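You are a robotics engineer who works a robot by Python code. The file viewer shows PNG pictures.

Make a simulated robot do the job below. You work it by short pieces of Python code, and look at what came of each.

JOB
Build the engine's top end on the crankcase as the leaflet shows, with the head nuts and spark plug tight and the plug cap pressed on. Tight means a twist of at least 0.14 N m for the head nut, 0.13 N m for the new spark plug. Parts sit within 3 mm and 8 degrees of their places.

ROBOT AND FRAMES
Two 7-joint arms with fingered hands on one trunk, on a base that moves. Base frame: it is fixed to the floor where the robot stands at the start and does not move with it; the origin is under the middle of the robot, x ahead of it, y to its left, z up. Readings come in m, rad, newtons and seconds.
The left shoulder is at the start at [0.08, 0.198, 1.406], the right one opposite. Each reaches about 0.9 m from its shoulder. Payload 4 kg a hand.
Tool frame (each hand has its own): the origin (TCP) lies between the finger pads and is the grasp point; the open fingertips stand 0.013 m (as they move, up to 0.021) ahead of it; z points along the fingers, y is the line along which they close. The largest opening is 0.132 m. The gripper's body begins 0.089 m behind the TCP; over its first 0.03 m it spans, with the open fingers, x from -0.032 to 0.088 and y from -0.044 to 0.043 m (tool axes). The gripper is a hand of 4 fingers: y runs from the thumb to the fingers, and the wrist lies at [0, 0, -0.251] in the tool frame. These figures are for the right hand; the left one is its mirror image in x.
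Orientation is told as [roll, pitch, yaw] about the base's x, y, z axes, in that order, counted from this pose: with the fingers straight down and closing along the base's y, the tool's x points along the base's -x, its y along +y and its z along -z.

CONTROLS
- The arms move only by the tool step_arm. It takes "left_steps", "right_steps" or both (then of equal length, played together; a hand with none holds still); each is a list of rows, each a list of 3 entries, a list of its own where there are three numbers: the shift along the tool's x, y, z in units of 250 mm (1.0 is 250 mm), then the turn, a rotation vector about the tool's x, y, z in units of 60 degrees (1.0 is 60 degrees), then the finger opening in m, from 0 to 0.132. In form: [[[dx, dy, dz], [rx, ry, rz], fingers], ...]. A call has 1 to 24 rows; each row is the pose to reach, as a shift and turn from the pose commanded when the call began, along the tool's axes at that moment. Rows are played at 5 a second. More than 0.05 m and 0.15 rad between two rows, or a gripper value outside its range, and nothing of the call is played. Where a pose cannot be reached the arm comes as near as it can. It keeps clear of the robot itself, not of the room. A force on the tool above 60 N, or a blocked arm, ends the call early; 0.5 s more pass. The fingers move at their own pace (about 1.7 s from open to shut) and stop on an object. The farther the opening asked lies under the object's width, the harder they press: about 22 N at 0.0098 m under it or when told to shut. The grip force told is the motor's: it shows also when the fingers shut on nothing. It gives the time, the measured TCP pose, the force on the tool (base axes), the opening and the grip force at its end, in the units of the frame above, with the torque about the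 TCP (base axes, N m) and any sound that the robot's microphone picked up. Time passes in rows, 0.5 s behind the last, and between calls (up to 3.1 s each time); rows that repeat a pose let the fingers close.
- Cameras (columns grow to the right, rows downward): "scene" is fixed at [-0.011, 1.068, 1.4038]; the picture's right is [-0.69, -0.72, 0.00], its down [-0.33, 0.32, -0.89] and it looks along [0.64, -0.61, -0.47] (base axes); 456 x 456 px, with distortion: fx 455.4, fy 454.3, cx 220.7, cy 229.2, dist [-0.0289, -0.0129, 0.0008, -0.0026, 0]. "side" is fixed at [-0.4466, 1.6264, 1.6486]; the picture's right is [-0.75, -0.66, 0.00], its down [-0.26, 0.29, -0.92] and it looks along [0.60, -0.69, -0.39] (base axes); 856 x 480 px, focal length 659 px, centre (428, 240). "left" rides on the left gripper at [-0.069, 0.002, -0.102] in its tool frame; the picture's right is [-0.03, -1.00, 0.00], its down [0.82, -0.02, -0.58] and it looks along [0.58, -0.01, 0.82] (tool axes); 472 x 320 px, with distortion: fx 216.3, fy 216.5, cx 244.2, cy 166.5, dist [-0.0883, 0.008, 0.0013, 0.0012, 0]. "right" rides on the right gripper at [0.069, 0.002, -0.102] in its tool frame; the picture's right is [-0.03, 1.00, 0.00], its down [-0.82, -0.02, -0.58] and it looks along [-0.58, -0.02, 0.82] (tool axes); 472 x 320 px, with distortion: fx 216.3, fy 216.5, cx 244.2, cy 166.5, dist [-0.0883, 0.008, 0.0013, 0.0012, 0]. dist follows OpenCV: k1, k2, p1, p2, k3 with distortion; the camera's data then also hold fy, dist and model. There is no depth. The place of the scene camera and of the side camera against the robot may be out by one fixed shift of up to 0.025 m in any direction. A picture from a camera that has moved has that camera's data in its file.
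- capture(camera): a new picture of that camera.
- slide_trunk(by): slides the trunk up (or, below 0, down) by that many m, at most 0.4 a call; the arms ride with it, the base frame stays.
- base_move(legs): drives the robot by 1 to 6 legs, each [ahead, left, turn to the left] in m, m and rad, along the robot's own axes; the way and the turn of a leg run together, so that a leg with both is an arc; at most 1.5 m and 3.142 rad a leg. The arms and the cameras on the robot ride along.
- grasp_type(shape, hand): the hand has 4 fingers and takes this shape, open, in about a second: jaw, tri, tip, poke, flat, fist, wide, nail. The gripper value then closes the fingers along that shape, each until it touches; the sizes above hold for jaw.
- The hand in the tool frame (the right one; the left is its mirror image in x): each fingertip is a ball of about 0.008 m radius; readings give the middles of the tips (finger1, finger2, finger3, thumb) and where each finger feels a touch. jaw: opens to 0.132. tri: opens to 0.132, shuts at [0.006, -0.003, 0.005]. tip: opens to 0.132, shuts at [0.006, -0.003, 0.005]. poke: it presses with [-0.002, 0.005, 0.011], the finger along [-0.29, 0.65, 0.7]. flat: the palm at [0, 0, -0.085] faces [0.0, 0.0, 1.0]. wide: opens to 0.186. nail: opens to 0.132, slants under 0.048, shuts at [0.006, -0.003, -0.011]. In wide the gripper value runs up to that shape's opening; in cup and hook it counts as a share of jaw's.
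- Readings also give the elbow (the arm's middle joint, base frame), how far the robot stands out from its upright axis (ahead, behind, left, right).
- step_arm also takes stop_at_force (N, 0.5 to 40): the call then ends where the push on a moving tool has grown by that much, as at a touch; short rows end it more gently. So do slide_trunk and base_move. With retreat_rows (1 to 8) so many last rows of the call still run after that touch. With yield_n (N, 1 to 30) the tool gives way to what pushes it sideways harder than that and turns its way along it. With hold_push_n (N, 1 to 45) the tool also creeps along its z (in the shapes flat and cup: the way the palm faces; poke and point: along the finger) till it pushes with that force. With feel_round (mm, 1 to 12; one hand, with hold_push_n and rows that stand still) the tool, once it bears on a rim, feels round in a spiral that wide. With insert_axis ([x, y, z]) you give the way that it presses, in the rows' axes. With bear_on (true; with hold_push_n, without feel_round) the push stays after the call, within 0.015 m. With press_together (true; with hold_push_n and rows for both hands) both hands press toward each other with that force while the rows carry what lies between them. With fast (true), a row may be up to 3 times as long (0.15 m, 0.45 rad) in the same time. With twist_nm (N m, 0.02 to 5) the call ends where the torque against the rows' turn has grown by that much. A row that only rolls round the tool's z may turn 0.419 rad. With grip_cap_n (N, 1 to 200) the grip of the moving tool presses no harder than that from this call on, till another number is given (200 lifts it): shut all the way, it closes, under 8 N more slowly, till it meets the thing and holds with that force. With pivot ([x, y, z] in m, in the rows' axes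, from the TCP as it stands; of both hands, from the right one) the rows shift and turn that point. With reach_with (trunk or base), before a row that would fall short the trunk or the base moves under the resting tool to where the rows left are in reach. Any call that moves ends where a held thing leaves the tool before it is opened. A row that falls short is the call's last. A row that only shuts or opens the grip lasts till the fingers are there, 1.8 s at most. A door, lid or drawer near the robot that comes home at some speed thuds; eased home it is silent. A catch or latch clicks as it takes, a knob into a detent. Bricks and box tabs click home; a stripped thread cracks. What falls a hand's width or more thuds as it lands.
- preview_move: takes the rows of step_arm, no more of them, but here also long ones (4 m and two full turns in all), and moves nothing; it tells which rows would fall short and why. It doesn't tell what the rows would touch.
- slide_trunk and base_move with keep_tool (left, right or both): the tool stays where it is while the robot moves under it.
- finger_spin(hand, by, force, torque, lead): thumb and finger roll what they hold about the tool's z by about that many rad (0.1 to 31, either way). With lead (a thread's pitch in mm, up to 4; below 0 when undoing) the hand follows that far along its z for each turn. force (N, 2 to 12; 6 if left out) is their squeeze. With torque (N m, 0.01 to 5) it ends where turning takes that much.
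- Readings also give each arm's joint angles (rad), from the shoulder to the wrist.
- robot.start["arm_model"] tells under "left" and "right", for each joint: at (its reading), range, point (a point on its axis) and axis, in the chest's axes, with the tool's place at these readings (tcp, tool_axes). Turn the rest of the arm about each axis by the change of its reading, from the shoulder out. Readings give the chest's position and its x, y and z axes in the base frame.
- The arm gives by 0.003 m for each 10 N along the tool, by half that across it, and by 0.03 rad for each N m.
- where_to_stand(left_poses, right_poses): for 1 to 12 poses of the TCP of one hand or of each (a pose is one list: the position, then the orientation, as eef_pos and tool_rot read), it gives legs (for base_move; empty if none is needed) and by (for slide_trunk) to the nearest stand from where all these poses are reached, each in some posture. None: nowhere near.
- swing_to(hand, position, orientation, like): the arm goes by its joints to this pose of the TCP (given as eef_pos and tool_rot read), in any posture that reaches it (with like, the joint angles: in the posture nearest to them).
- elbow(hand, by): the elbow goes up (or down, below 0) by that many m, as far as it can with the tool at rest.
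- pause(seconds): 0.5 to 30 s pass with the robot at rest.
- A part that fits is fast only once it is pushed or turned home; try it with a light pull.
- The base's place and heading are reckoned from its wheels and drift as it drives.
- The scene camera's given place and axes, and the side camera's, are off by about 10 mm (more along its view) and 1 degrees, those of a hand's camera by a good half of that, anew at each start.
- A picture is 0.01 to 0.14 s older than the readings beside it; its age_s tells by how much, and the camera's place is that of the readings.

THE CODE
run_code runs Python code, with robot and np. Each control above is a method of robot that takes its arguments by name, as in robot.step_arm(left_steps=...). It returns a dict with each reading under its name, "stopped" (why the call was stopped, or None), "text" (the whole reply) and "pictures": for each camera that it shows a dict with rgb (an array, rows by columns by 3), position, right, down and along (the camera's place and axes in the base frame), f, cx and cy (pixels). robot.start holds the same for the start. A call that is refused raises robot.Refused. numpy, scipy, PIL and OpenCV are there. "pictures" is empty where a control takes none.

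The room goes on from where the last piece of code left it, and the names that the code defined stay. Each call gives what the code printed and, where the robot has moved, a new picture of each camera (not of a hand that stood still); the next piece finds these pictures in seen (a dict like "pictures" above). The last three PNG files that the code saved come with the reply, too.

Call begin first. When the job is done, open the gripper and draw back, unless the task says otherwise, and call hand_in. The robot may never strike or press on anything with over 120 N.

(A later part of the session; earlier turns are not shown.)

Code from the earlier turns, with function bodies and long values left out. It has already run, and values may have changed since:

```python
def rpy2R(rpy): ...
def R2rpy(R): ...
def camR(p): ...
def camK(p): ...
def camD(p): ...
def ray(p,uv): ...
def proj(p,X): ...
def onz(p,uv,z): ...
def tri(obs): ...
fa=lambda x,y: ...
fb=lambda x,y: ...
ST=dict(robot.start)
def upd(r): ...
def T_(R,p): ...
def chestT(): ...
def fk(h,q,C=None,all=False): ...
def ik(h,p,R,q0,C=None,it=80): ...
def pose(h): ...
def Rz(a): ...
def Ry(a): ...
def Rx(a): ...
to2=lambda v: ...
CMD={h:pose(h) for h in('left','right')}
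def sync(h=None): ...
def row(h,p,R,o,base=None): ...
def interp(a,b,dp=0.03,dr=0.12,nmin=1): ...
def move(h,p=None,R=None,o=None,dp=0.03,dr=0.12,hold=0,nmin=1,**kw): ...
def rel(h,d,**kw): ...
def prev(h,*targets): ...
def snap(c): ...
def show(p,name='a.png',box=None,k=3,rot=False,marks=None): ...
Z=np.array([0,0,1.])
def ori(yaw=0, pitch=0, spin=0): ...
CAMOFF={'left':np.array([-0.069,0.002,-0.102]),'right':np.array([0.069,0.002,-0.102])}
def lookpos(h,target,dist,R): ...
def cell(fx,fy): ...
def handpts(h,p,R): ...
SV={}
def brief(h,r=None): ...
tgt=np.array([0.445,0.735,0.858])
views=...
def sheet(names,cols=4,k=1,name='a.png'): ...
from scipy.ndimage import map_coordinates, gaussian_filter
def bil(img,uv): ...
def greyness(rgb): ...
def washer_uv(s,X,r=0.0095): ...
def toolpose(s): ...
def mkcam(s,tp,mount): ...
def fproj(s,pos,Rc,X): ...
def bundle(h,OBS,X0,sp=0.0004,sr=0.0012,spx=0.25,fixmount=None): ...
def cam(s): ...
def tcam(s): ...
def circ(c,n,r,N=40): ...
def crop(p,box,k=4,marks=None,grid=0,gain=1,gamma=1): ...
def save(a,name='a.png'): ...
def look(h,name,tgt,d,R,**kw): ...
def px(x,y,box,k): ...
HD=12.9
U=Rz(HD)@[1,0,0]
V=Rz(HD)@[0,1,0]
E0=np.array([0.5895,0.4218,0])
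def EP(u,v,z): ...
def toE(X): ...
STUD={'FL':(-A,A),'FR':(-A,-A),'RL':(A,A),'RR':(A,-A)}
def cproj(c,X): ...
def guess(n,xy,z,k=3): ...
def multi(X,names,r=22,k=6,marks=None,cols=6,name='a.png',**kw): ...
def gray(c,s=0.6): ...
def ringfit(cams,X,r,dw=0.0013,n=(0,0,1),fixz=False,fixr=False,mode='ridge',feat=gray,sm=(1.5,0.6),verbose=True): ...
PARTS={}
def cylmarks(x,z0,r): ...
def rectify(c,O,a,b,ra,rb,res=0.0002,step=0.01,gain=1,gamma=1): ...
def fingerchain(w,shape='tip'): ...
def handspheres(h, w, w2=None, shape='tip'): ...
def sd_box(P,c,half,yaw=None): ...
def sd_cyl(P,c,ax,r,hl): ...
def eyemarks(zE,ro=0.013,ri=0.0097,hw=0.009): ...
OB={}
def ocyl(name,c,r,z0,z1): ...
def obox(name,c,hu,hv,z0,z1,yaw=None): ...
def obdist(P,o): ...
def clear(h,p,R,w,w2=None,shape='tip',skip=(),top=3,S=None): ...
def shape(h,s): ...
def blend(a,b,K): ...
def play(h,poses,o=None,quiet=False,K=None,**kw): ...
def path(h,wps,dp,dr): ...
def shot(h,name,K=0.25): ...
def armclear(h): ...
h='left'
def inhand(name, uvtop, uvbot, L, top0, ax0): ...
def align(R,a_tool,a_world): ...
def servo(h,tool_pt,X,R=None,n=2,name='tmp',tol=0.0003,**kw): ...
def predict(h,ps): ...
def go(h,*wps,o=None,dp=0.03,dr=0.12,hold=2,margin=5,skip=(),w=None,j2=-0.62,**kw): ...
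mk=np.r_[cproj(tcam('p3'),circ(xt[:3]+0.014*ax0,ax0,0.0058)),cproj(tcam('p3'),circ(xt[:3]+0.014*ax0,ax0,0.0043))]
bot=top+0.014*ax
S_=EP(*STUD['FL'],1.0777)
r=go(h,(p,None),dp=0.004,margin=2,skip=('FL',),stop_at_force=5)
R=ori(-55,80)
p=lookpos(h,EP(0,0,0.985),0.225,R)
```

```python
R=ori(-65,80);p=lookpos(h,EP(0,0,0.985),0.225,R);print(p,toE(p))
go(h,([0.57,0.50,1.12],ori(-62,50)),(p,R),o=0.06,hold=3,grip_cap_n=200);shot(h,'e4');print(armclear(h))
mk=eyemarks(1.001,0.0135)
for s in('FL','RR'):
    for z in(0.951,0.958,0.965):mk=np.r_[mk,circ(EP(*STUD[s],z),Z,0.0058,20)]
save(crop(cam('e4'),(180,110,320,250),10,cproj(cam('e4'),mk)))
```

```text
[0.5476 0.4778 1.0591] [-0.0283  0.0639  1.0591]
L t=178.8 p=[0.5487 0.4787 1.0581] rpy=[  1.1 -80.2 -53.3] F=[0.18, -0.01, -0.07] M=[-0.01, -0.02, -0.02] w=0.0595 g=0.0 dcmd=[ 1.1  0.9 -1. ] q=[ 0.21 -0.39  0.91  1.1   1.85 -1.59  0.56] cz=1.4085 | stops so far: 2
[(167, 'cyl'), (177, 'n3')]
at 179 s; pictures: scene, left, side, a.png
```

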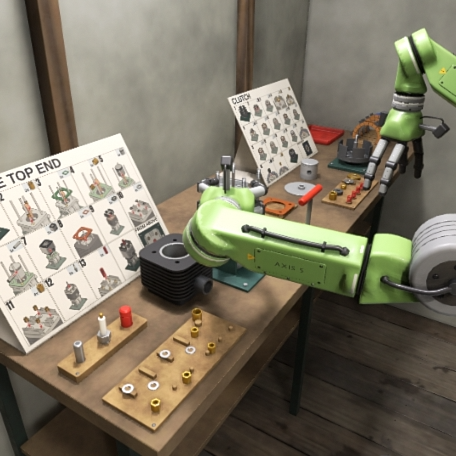

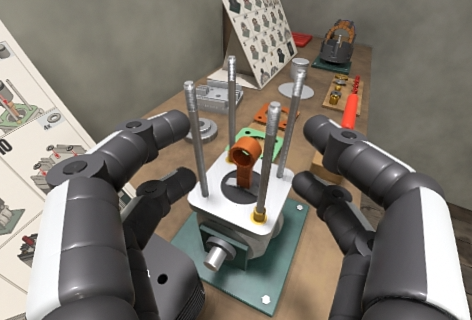

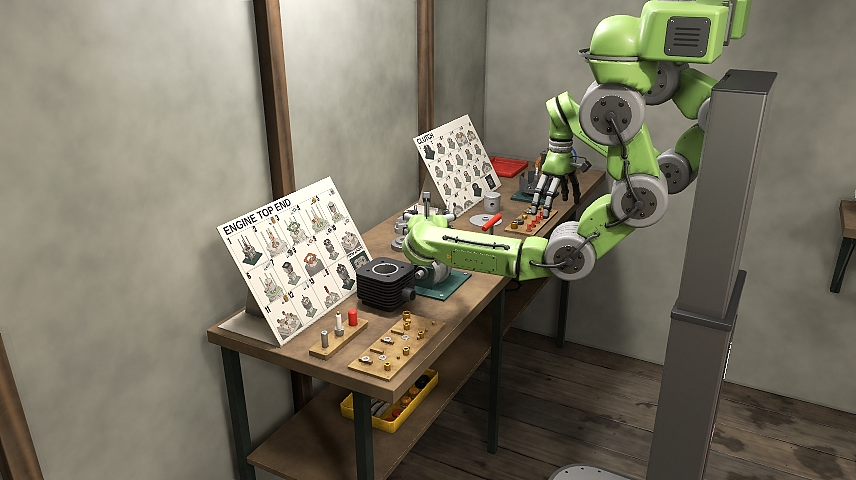

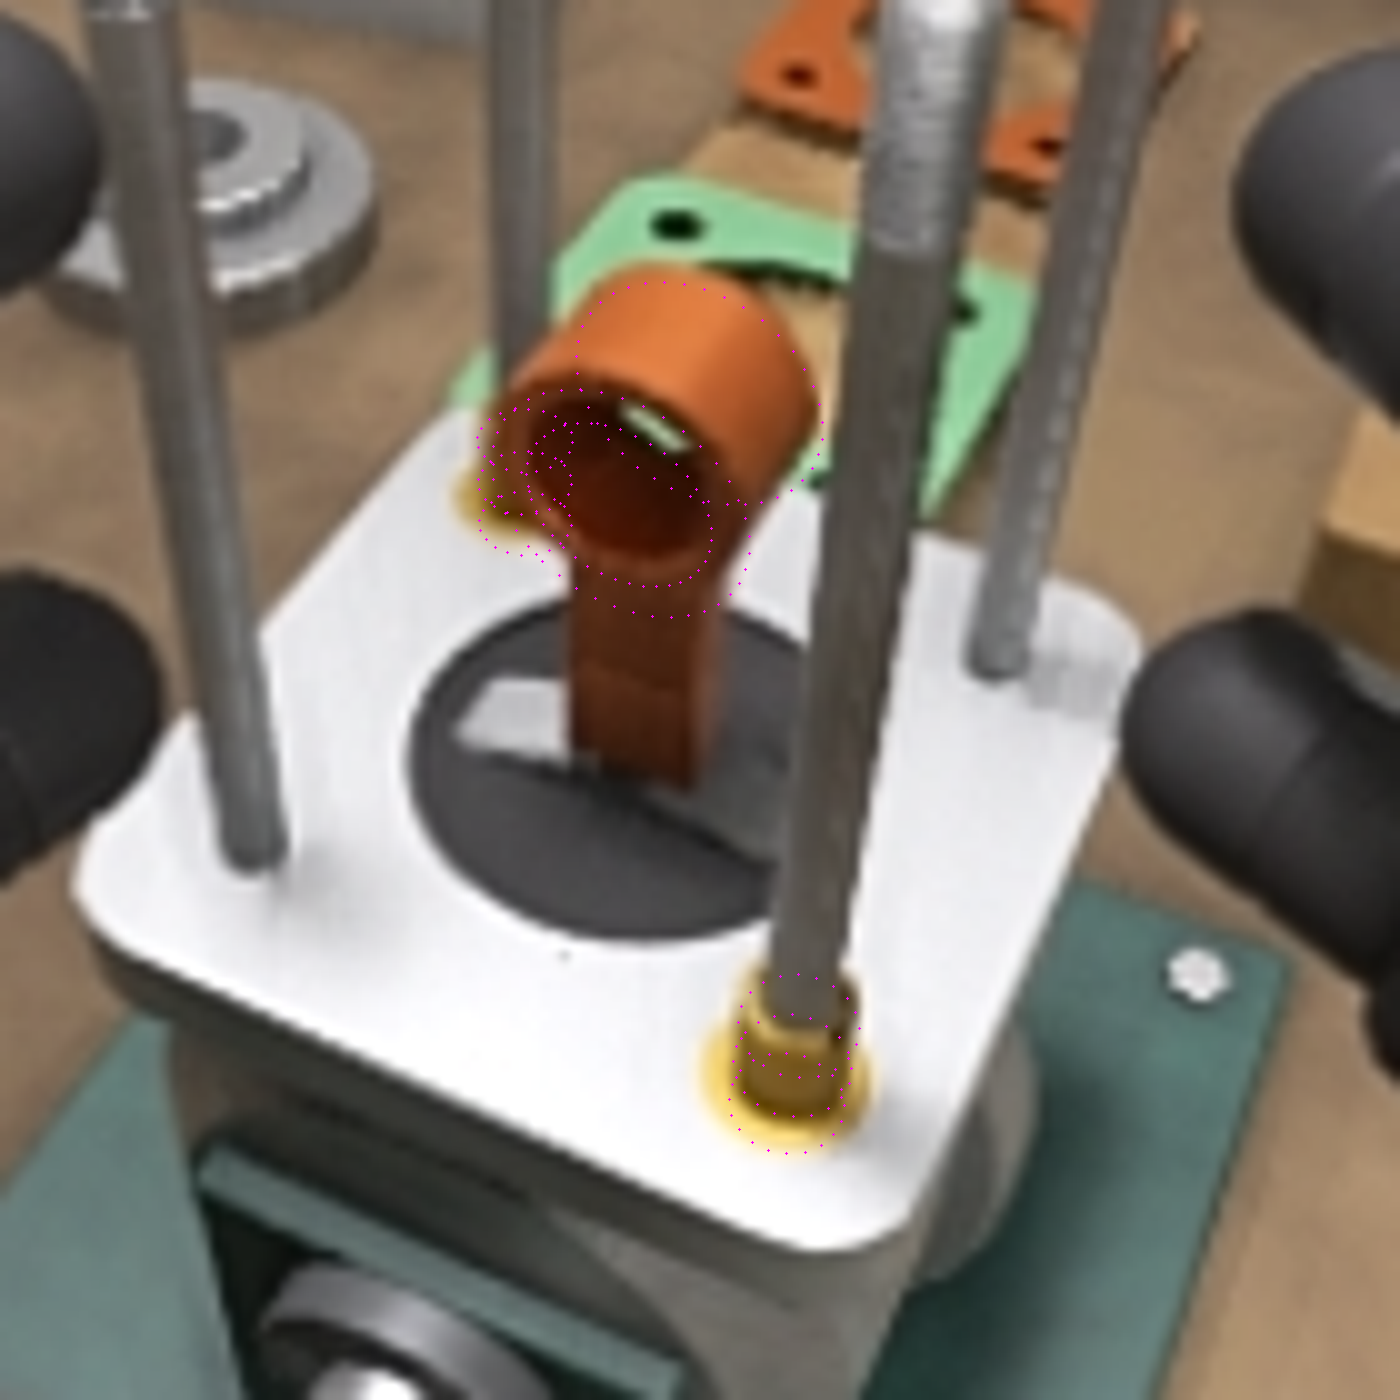

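```python
c=cam('e4')
a=[multi(EP(*STUD[s],1.0777),['e4'],r=10,k=16,marks=circ(EP(*STUD[s],1.0777),Z,0.0032,16),name=None)[0] for s in STUD]
xb=ringfit(['e0','e1','e2','e3','e4','q5'],EP(0,0,0.954),0.026,mode='darkin',dw=0.001);print(toE(xb[:3]))
for nme in ['e3','e4']: print(toE(ringfit([nme],EP(0,0,xb[2]),xb[3],mode='darkin',dw=0.001,fixz=True,fixr=True,verbose=False)[:3]))
a+=multi(EP(0,0,1.0045),['e1','e2','e3','e4'],r=20,k=8,marks=eyemarks(1.0045,0.0135),name=None)
sheet(a)
```

```text
[0.5894 0.422  0.9557 0.0259] [107.  71.  73.  60.  77.  92.]
[-0.      0.0002  0.9557]
[-0.0003  0.0003  0.9557]
[0.     0.0002 0.9557]
at 179 s; pictures: a.png
```

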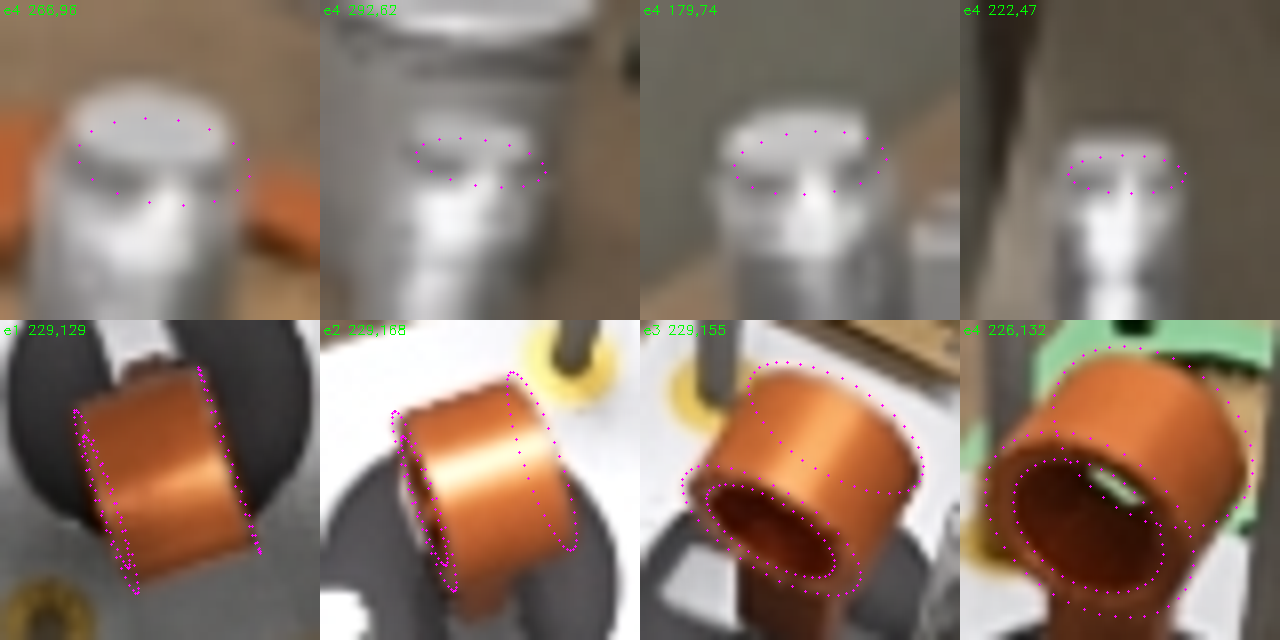

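```python
ZD=0.9555;ZS=1.0783;zE=1.004
for k,(u,v) in STUD.items():ocyl(k,EP(u,v,0),.004,ZD,ZS)
obox('deck',E0,.047,.047,.94,ZD);OB['eye']=('c',EP(0,0,zE),V,.013,.009)
for s in('FL','RR'):ocyl('d'+s,EP(*STUD[s],0),.006,ZD,ZD+.014)
go(h,([0.56,0.50,1.13],ori(-55,55)),([0.62,0.40,1.15],ori(-35,40)),o=0.132)
R=ori(-35,40);p=lookpos(h,[0.72,0.22,0.86],0.33,R);print(p)
go(h,([0.67,0.30,1.12],R),(p,R),hold=3);shot(h,'g0');print(armclear(h))
save(crop(SV['g0'],(0,0,472,320),4,grid=20))
```

```text
pred q [-0.37 -0.22  1.37  0.98  0.68 -1.75  1.93] err 0.0001
L t=181.2 p=[0.6189 0.3998 1.1502] rpy=[ -0.2 -39.9 -22.2] F=[-0.13, 0.01, -0.03] M=[-0.02, -0.03, 0.0] w=0.1319 g=0.0 dcmd=[-1.1 -0.2  0.2] q=[-0.37 -0.22  1.36  1.02  0.69 -1.77  1.94] cz=1.4082 | stops so far: 2
[0.7076 0.2282 1.0663]
  pred q [-0.66  0.43  0.79  0.56  0.3  -1.27  2.  ] err 0.0
L t=183.4 p=[0.7073 0.2268 1.0658] rpy=[  0.1 -40.  -22.3] F=[0.2, -0.26, -0.4] M=[-0.01, -0.02, 0.01] w=0.1319 g=0.1 dcmd=[-0.3 -1.4 -0.5] q=[-0.66  0.42  0.8   0.55  0.3  -1.27  2.01] cz=1.4078 | stops so far: 2
[(139, 'FR'), (160, 'FL')]
at 183 s; pictures: scene, left, side, a.png
```

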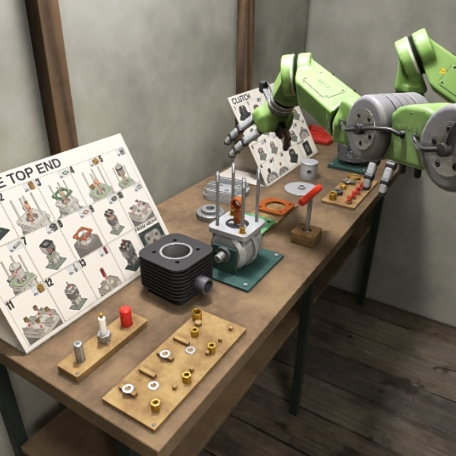

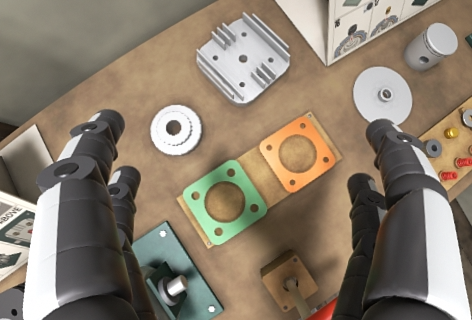

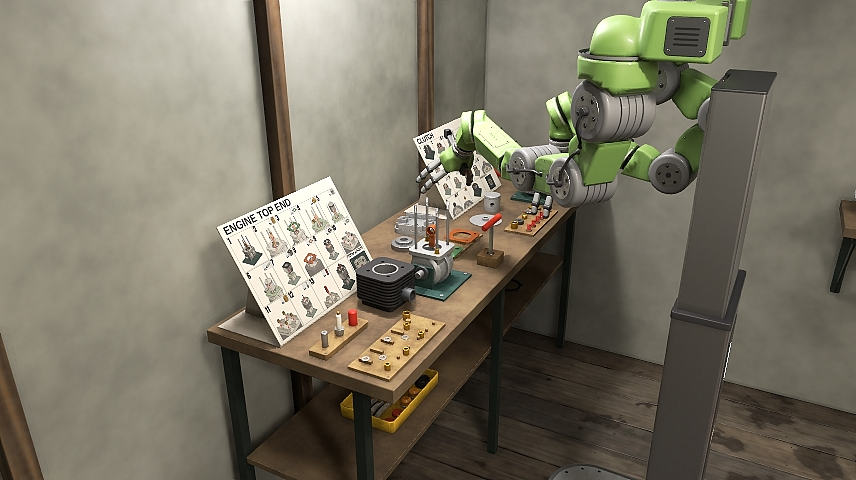

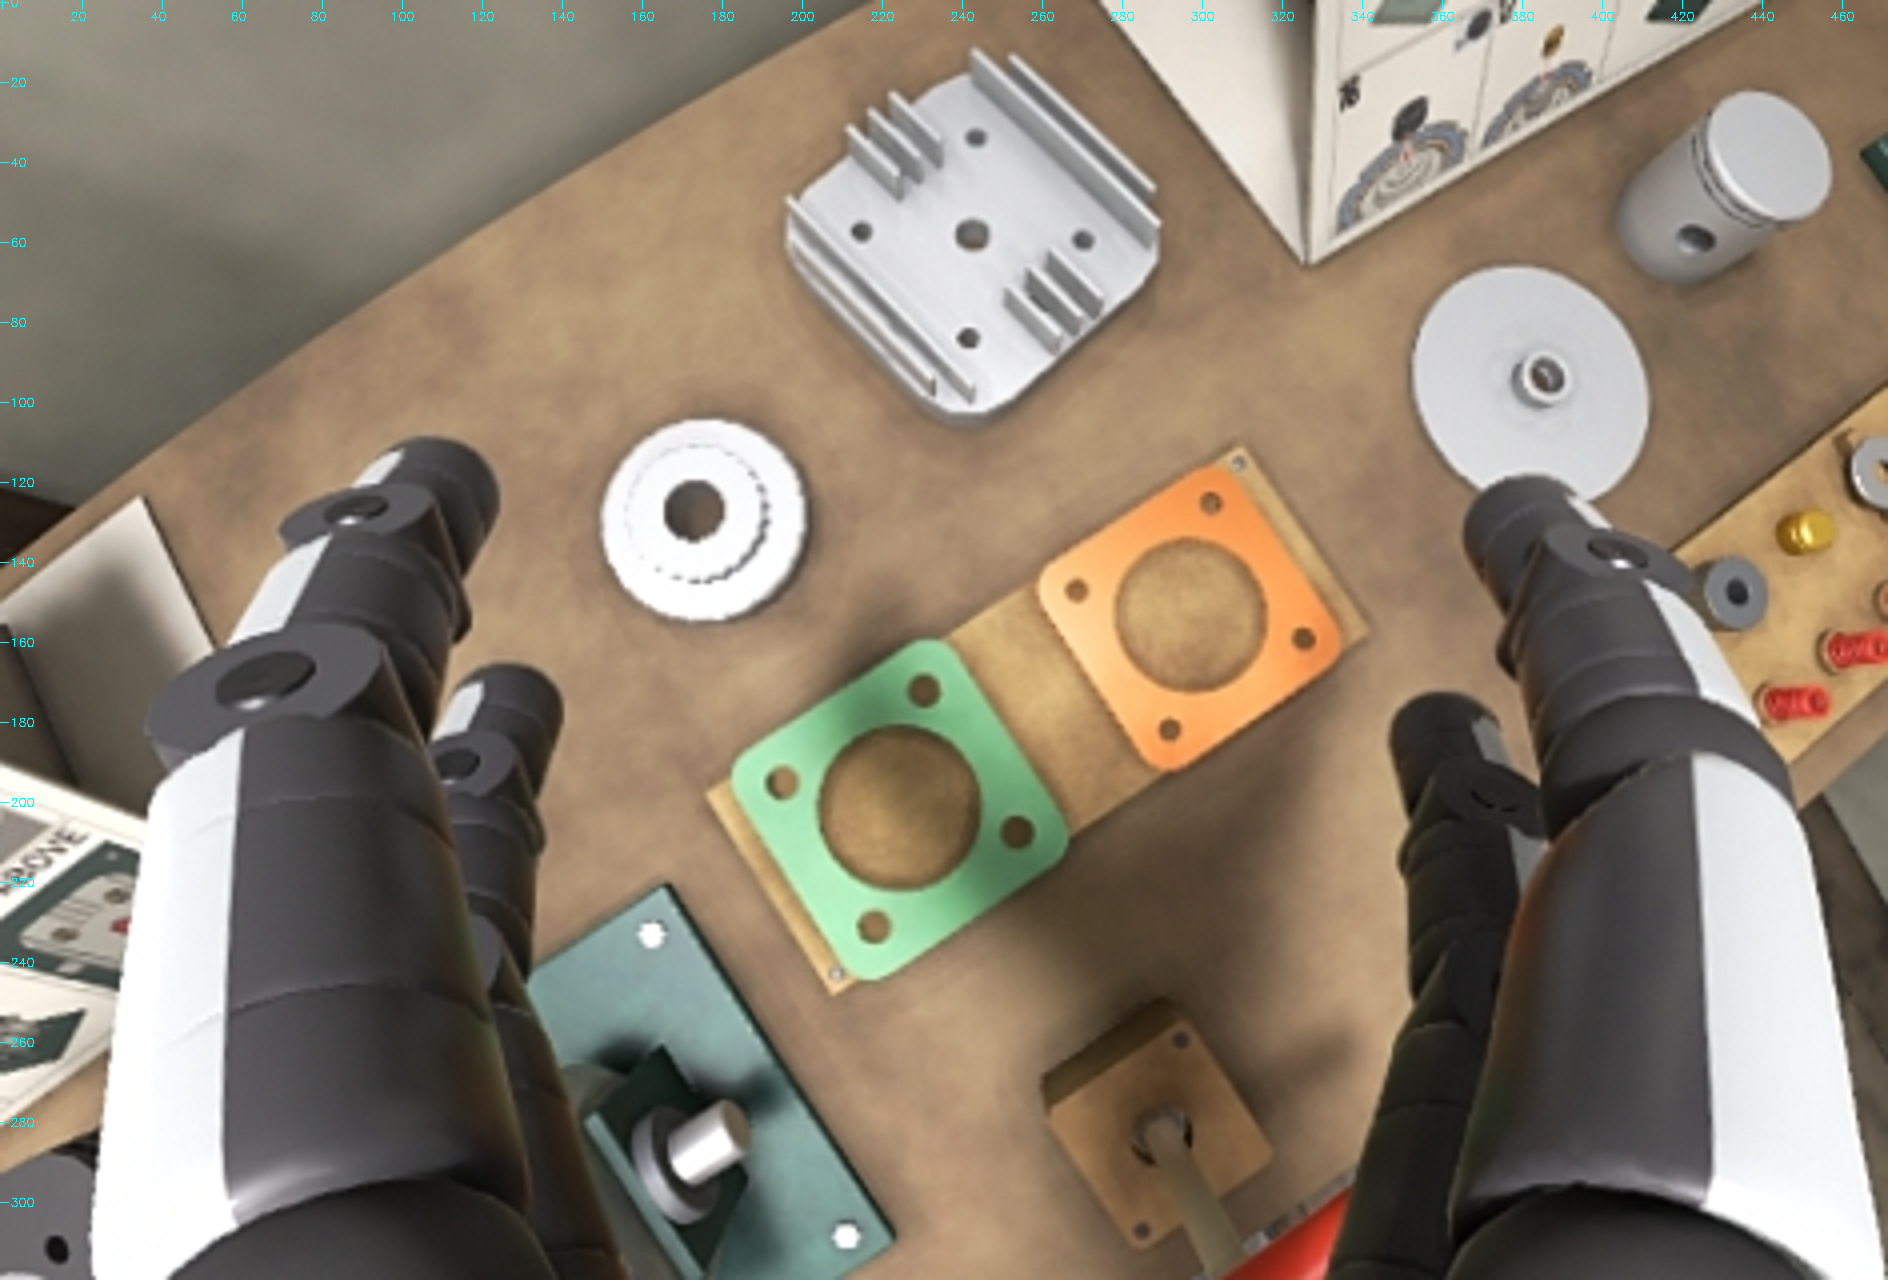

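```python
def greenf(c,s=0.6): a=c['rgb'].astype(float);return gaussian_filter(a[...,1]-a[...,0],s)
def orangef(c,s=0.6): a=c['rgb'].astype(float);return gaussian_filter(a[...,0]-a[...,2],s)
gv=['g0','e0','e2','e3','q5','q0']
X=onz(cam('g0'),px(899,807,(0,0),4),0.865)
xg=ringfit(gv,X,0.03,mode='darkin',dw=0.0015,feat=greenf,sm=(2,0.6));print(toE(xg[:3]))
GH=[]
for a in((782,782),(924,690),(1017,831),(874,927)):
    GH.append(ringfit(['g0','e0','e2','e3'],onz(cam('g0'),px(*a,(0,0),4),xg[2]),0.0065,mode='darkin',dw=0.0015,feat=greenf,fixz=True));print(toE(GH[-1][:3])-toE(xg[:3]))
X=onz(cam('g0'),px(1190,614,(0,0),4),xg[2])
xo=ringfit(['g0','e0','e3','q0'],X,0.029,mode='darkin',dw=0.0015,feat=orangef,sm=(2,0.6));print(toE(xo[:3]))
OH=[]
for a in((1077,589),(1210,502),(1302,638),(1169,729)):
    OH.append(ringfit(['g0','e0','e3','q0'],onz(cam('g0'),px(*a,(0,0),4),xo[2]),0.005,mode='darkin',dw=0.0015,feat=orangef,fixz=True));print(toE(OH[-1][:3])-toE(xo[:3]))
save(rectify(cam('g0'),EP(0,0,xg[2]),-V,-U,(0.08,0.40),(-0.32,0.12),res=0.0003,step=0.02))
for k,o in {'pistontop':[('g0',(1768,155),4,(0,0)),('e3',(321.5,23),1,(0,0))],'headc':[('g0',(972,235),4,(0,0)),('e3',(229,64.5),1,(0,0))]}.items():
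    X,e=tri([(cam(n),px(*a,b_,kk)) for n,a,kk,b_ in o]);print(k,X,toE(X),e);PARTS[k]=X
```

```text
[0.6818 0.2635 0.8653 0.0299] [42. 38. 34. 30. 41. 24.]
[ 0.0546 -0.1749  0.8653]
[0.7051 0.3004 0.8653 0.0055] [47. 34. 27. 12.]
[0.0309 0.0308 0.    ]
[0.7191 0.24   0.8653 0.0055] [39. 30. 24. 18.]
[ 0.0311 -0.0313  0.    ]
[0.6585 0.2261 0.8653 0.0055] [31. 32. 27. 21.]
[-0.031  -0.0313  0.    ]
[0.6447 0.2867 0.8653 0.0055] [47. 33. 30. 25.]
[-0.031   0.0308  0.    ]
[0.7109 0.1363 0.8655 0.0292] [35. 31. 21. 39.]
[ 0.0546 -0.3054  0.8655]
[0.7344 0.1733 0.8655 0.0036] [17. 34. 23. 45.]
[0.0312 0.0309 0.    ]
[0.7481 0.113  0.8655 0.0038] [46. 28. 15. 39.]
[ 0.0311 -0.031   0.    ]
[0.6875 0.099  0.8655 0.0039] [49. 31. 14. 38.]
[-0.0311 -0.0311  0.    ]
[0.6735 0.1597 0.8655 0.0036] [47. 34. 24. 44.]
[-0.0312  0.0312  0.    ]
pistontop [ 0.8027 -0.1519  0.9003] [ 0.0797 -0.6068  0.9003] [0.001, 0.001]
headc [0.8815 0.1608 0.8661] [ 0.2264 -0.3196  0.8661] [0.0002, 0.0002]
at 183 s; pictures: a.png
```

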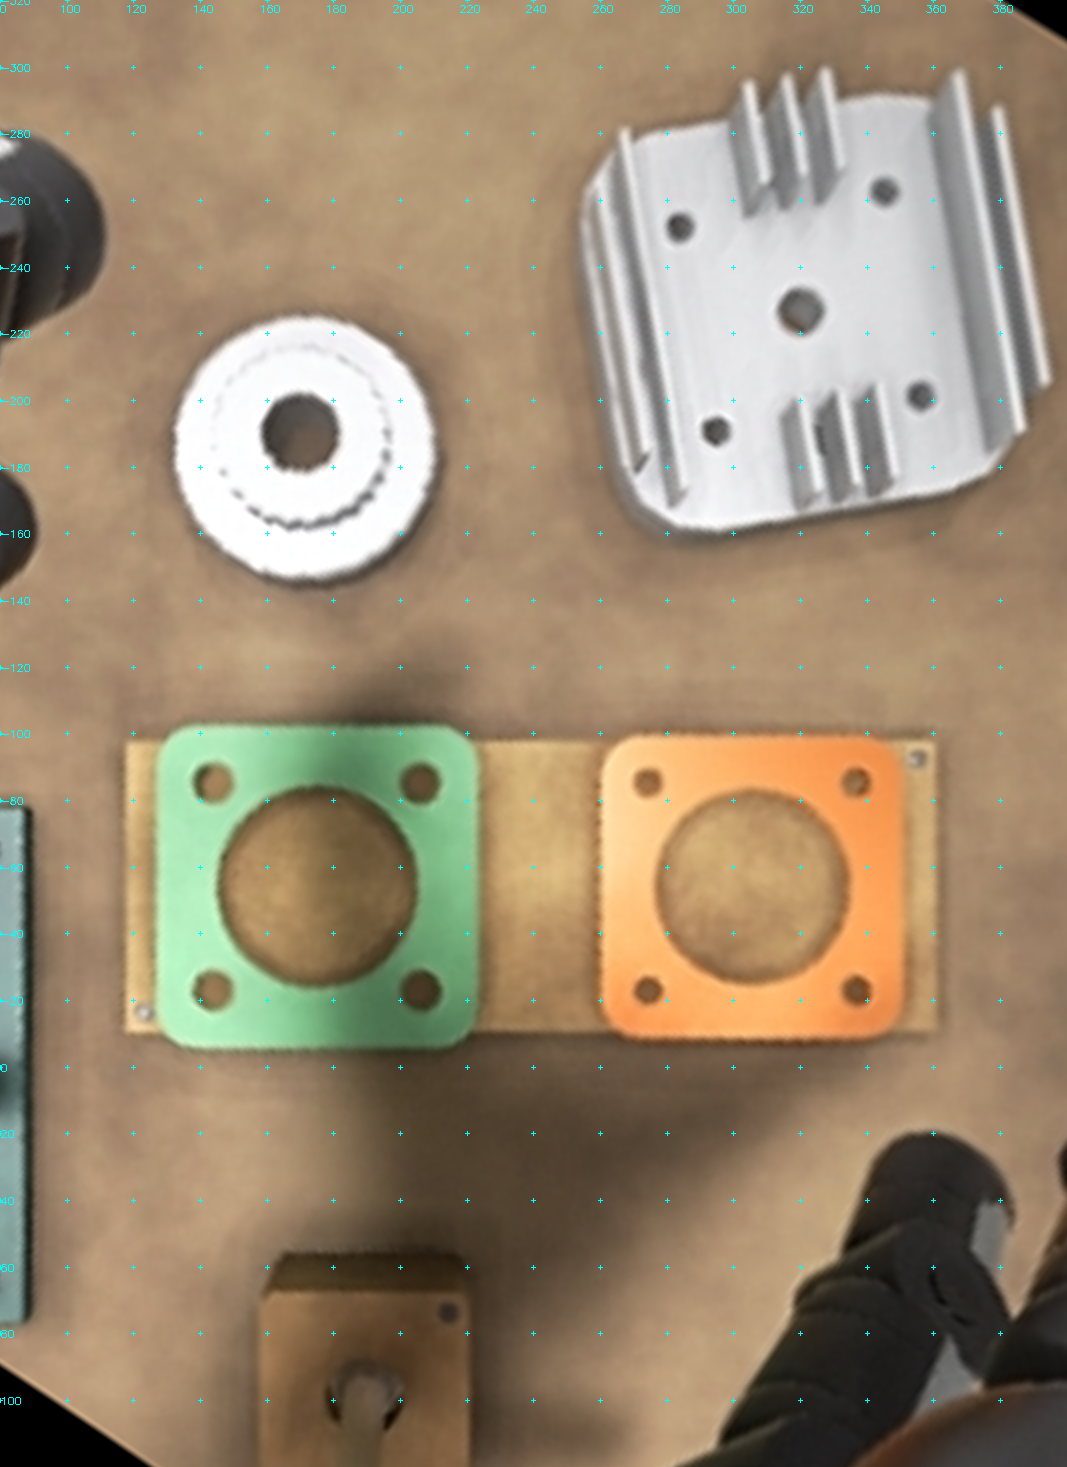

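```python
Wa,e1=tri([(cam('q5'),(371,95)),(cam('e3'),(351.5,137.5)),(cam('q1'),(387,92))]);Wb,e2=tri([(cam('q5'),(423,47.5)),(cam('e3'),(366,97)),(cam('q1'),(445,41))]);print(toE(Wa),e1,toE(Wb),e2)
d=Wb-Wa;OB['wrench']=('c',(Wa+Wb)/2,d/np.linalg.norm(d),0.012,np.linalg.norm(d)/2+.006);ocyl('wshaft',(Wa+Wb)/2,0.008,.88,Wa[2]);obox('wblock',(Wa+Wb)/2,.032,.032,.85,.885)
obox('gboard',EP(.0546,-.24,0),.046,.122,.85,.858);obox('green',xg,.048,.048,.862,.8653);obox('orange',xo,.045,.045,.862,.8655)
ocyl('gear',EP(.187,-.171,0),.04,.85,.875);obox('head',PARTS['headc'],.062,.062,.85,.89,HD+10);ocyl('piston',PARTS['pistontop'],.027,.85,.9)
h='left'
go(h,([0.67,0.32,1.14],ori(-30,35)),([0.60,0.55,1.14],ori(-10,25)),([0.47,0.80,1.03],ori(0,5)))
h='right';sync(h);print(ST['right_joint angles'])
R=ori(0,10)
for wps in [[([0.47,0.17,1.07],ori(-5,8)),([0.64,0.20,1.07],R)]]:
    print(predict(h,path(h,wps,.03,.1))[0].round(2))
```

```text
[-0.0919 -0.1479  0.9675] [0.0012, 0.0008, 0.0005] [-0.0911 -0.2409  0.9743] [0.002, 0.0006, 0.0016]
  pred q [ 0.41 -0.06  1.34  0.58  0.83 -2.23  1.99] err 0.0
L t=190.2 p=[0.4683 0.8026 1.0288] rpy=[ 0.  -4.8 13.1] F=[-0.23, 0.34, -0.5] M=[0.0, 0.02, 0.0] w=0.1319 g=0.1 dcmd=[-1.7  2.6 -1.2] q=[ 0.41 -0.06  1.36  0.57  0.83 -2.24  2.  ] cz=1.4057 | stops so far: 2
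[0.098, -1.182, 1.546, 1.684, 1.901, 2.8, 0.475]
[[ 0.1  -1.09  1.55  1.61  1.92  2.78  0.45]
 [ 0.11 -1.    1.55  1.55  1.95  2.75  0.42]
 [ 0.12 -0.9   1.53  1.49  1.98  2.71  0.4 ]
 [ 0.12 -0.81  1.5   1.45  2.02  2.68  0.38]
 [ 0.12 -0.67  1.48  1.34  2.04  2.66  0.39]
 [ 0.11 -0.53  1.43  1.24  2.06  2.63  0.41]
 [ 0.11 -0.4   1.37  1.15  2.09  2.6   0.42]
 [ 0.1  -0.26  1.3   1.08  2.13  2.56  0.45]
 [ 0.1  -0.12  1.22  1.01  2.17  2.51  0.47]
 [ 0.1   0.02  1.12  0.94  2.21  2.46  0.51]]
at 190 s; pictures: scene, left, side
```

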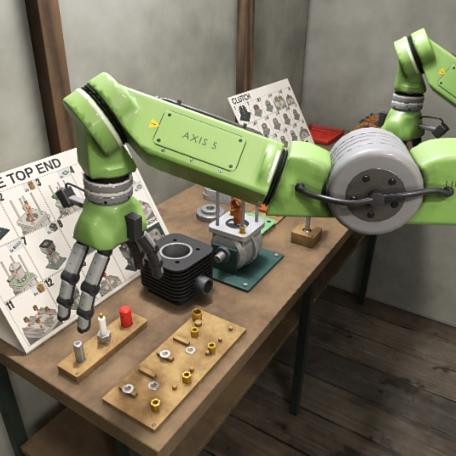

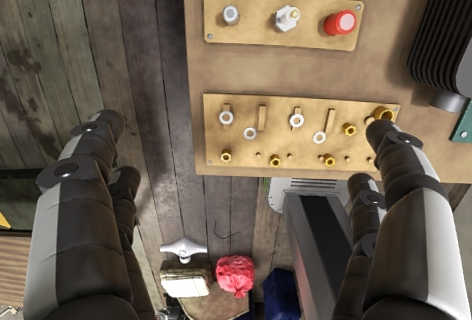

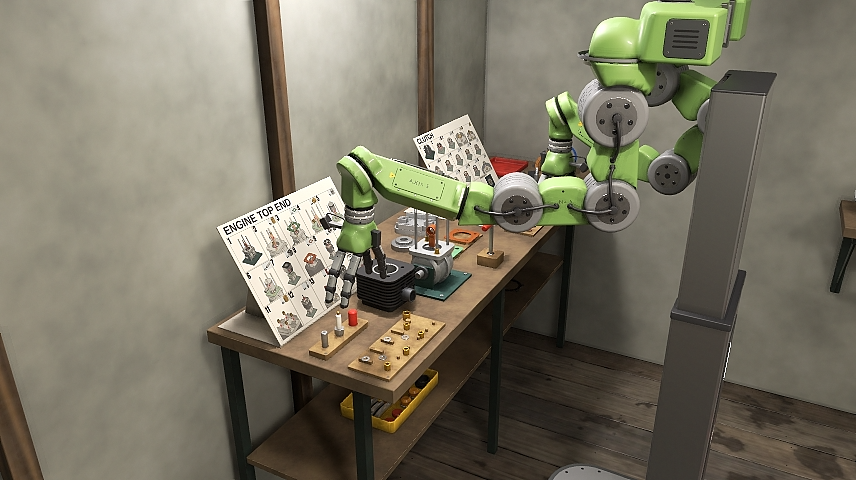

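```python
h='right'
go(h,([0.47,0.17,1.06],ori(-5,8)),([0.63,0.20,1.05],ori(0,8)))
tgt=EP(0.0546,-0.24,0.865);RC=[]
views=[(0,0,0.20),(40,0,0.23),(80,0,0.20),(120,0,0.23),(150,8,0.21),(90,12,0.24),(30,10,0.21),(-30,10,0.24),(-60,0,0.20),(-100,0,0.23),(-130,8,0.2),(-70,14,0.24),(0,6,0.25)]
for i,(sp,pt,d) in enumerate(views):
    R=ori(0,pt,sp);dirv=R@(np.array([-0.27,0,0.963])); p=tgt-d/abs(dirv[2])*dirv-R@CAMOFF[h]
    try:
        go(h,(p,R),hold=3,quiet=True,margin=12); s=shot(h,f'rc{i}');RC.append(f'rc{i}');print(i,ST['right_eef_pos'],ST['right_joint angles'])
    except Exception as e: print(i,'skip',e)
sheet(RC)
```

```text
pred q [ 0.09 -0.    1.1   0.95  2.21  2.45  0.51] err 0.0
Traceback (most recent call last):
  File "code52", line 3, in <module>
    go(h,([0.47,0.17,1.06],ori(-5,8)),([0.63,0.20,1.05],ori(0,8)))
    ~~^^^^^^^^^^^^^^^^^^^^^^^^^^^^^^^^^^^^^^^^^^^^^^^^^^^^^^^^^^^^
  File "code39", line 20, in go
    if h+' hand would fall short' in r: raise RuntimeError(r['text'].split('\n')[0])
                                        ^^^^^^^^^^^^^^^^^^^^^^^^^^^^^^^^^^^^^^^^^^^^
RuntimeError: right hand would fall short: row 1, 2, 3, 4 (row 1: the arm would meet the robot's body; short by 0.024 m and 0.052 rad; another posture of the arm reaches the last pose; with reach_with the robot looks for a place from which the rows are in reach)
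at 190 s; pictures: scene, side
```

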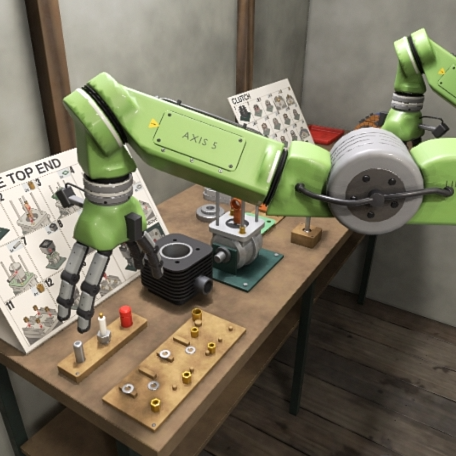

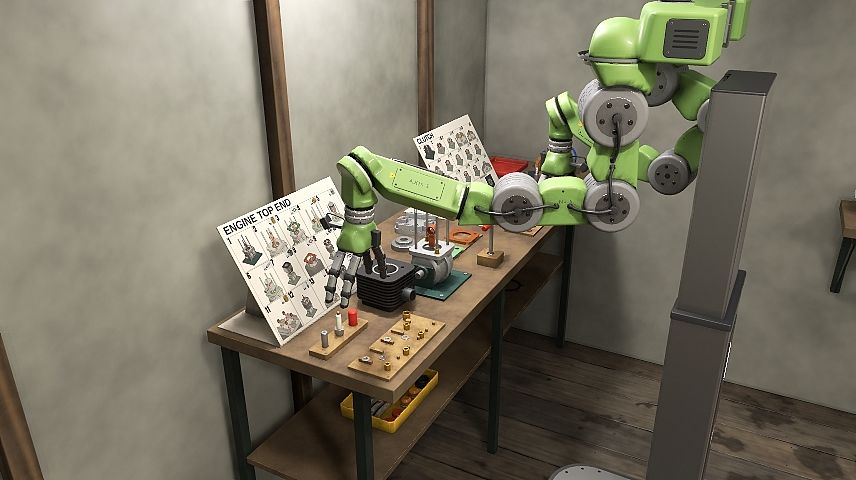

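```python
print(CMD[h][0])
for d in ([0.06,0.012,0],[0.06,0.012,-0.02],[0.06,0.03,-0.01],[0.06,-0.01,-0.01],[0,0,-0.03]):
    prev(h,*path(h,[(CMD[h][0]+d,None)],0.02,0.1))
```

```text
[0.3731 0.1676 1.054 ]
every row is in reach
every row is in reach
every row is in reach
right hand would fall short: row 1, 2, 3, 4 (row 1: the arm would meet the robot's body; short by 0.015 m and 0.0 rad; no clear posture reaches the last pose from here; it does with the base 0.0 m ahead and 0.1 to the left; it does with the tool turned by [-0.262, 0.017, 0.0] rad about the base axes; with reach_with the robot looks for a place from which the rows are in reach)
every row is in reach
at 190 s; pictures: scene, side
```

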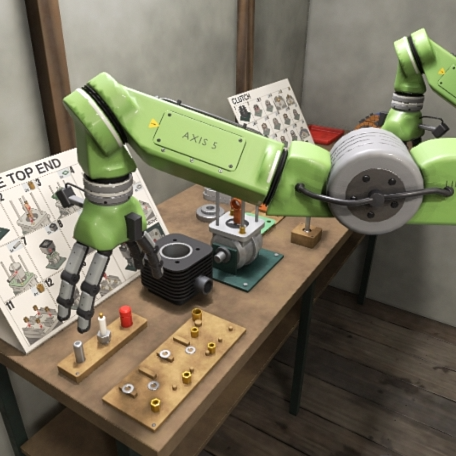

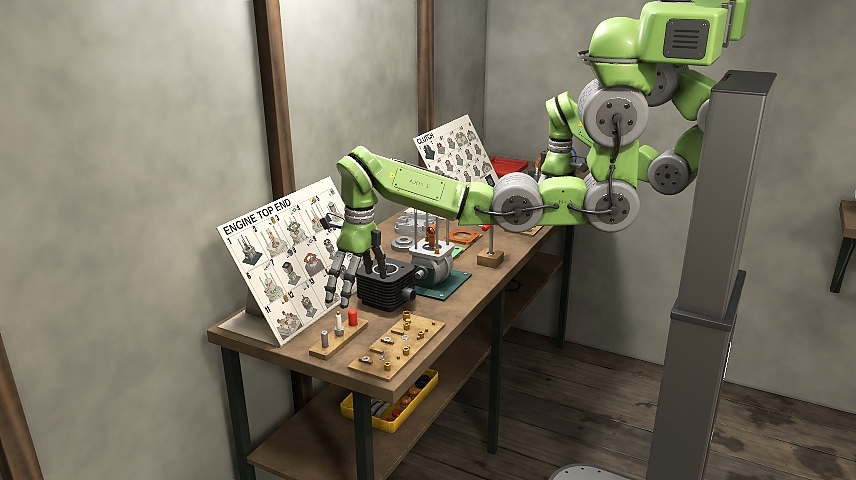

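```python
go(h,([0.47,0.21,1.05],None),([0.63,0.21,1.05],ori(0,8)),dp=0.02)
tgt=EP(0.0546,-0.24,0.865);RC=[]
views=[(0,0,0.20),(40,0,0.23),(80,0,0.20),(120,0,0.23),(150,8,0.21),(90,12,0.24),(30,10,0.21),(-30,10,0.24),(-60,0,0.20),(-100,0,0.23),(-130,8,0.2),(-70,14,0.24),(0,6,0.25)]
for i,(sp,pt,d) in enumerate(views):
    R=ori(0,pt,sp);dirv=R@(np.array([-0.27,0,0.963])); p=tgt-d/abs(dirv[2])*dirv-R@CAMOFF[h]
    try:
        go(h,(p,R),hold=3,quiet=True,margin=12); s=shot(h,f'rc{i}');RC.append(f'rc{i}');print(i,ST['right_eef_pos'],ST['right_joint angles'])
    except Exception as e: print(i,'skip',str(e)[:200])
sheet(RC)
```

```text
pred q [0.07 0.01 1.07 0.97 2.2  2.46 0.52] err 0.0
R t=194.3 p=[0.6285 0.2093 1.052 ] rpy=[-0.1 -8.1 12.7] F=[0.2, -0.03, -0.28] M=[0.01, -0.04, 0.0] w=0.1319 g=0.1 dcmd=[-1.5 -0.7  2. ] q=[ 0.07 -0.02  1.1   0.96  2.21  2.45  0.53] cz=1.4081 | stops so far: 2
0 [0.7083, 0.2, 0.963] [0.099, 0.559, 0.518, 0.609, 2.438, 2.072, 0.745]
1 [0.7008, 0.2027, 0.9923] [0.094, 0.494, 0.696, 0.534, 2.403, 2.142, 0.007]
2 [0.6979, 0.2141, 0.9627] [0.075, 0.476, 0.696, 0.471, 2.473, 2.014, -0.597]
3 [0.6954, 0.2055, 0.9913] [0.089, 0.433, 0.869, 0.379, 2.442, 2.065, -1.337]
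4 [0.6712, 0.2008, 0.9676] [0.099, 0.094, 1.068, 0.536, 2.552, 1.892, -1.777]
5 [0.6707, 0.1934, 1.0057] [0.122, 0.016, 1.077, 0.763, 2.503, 2.016, -0.812]
6 [0.6818, 0.198, 0.9845] [0.112, 0.154, 0.857, 0.819, 2.491, 2.025, 0.239]
7 [0.6682, 0.193, 1.0146] [0.119, 0.126, 0.846, 0.969, 2.388, 2.204, 1.178]
8 [0.7037, 0.1896, 0.9649] [0.119, 0.55, 0.459, 0.681, 2.435, 2.079, 1.766]
9 [0.6936, 0.1959, 0.992] [0.108, 0.506, 0.487, 0.808, 2.332, 2.255, 2.37]
10 [0.6762, 0.1858, 0.9579] [0.133, 0.302, 0.44, 1.108, 2.436, 2.115, 2.964]
11 [0.6571, 0.1931, 1.011] [0.124, 0.089, 0.689, 1.239, 2.398, 2.208, 1.874]
12 [0.6761, 0.1936, 1.0199] [0.115, 0.244, 0.792, 0.862, 2.347, 2.251, 0.62]
at 222 s; pictures: scene, right, side, a.png
```

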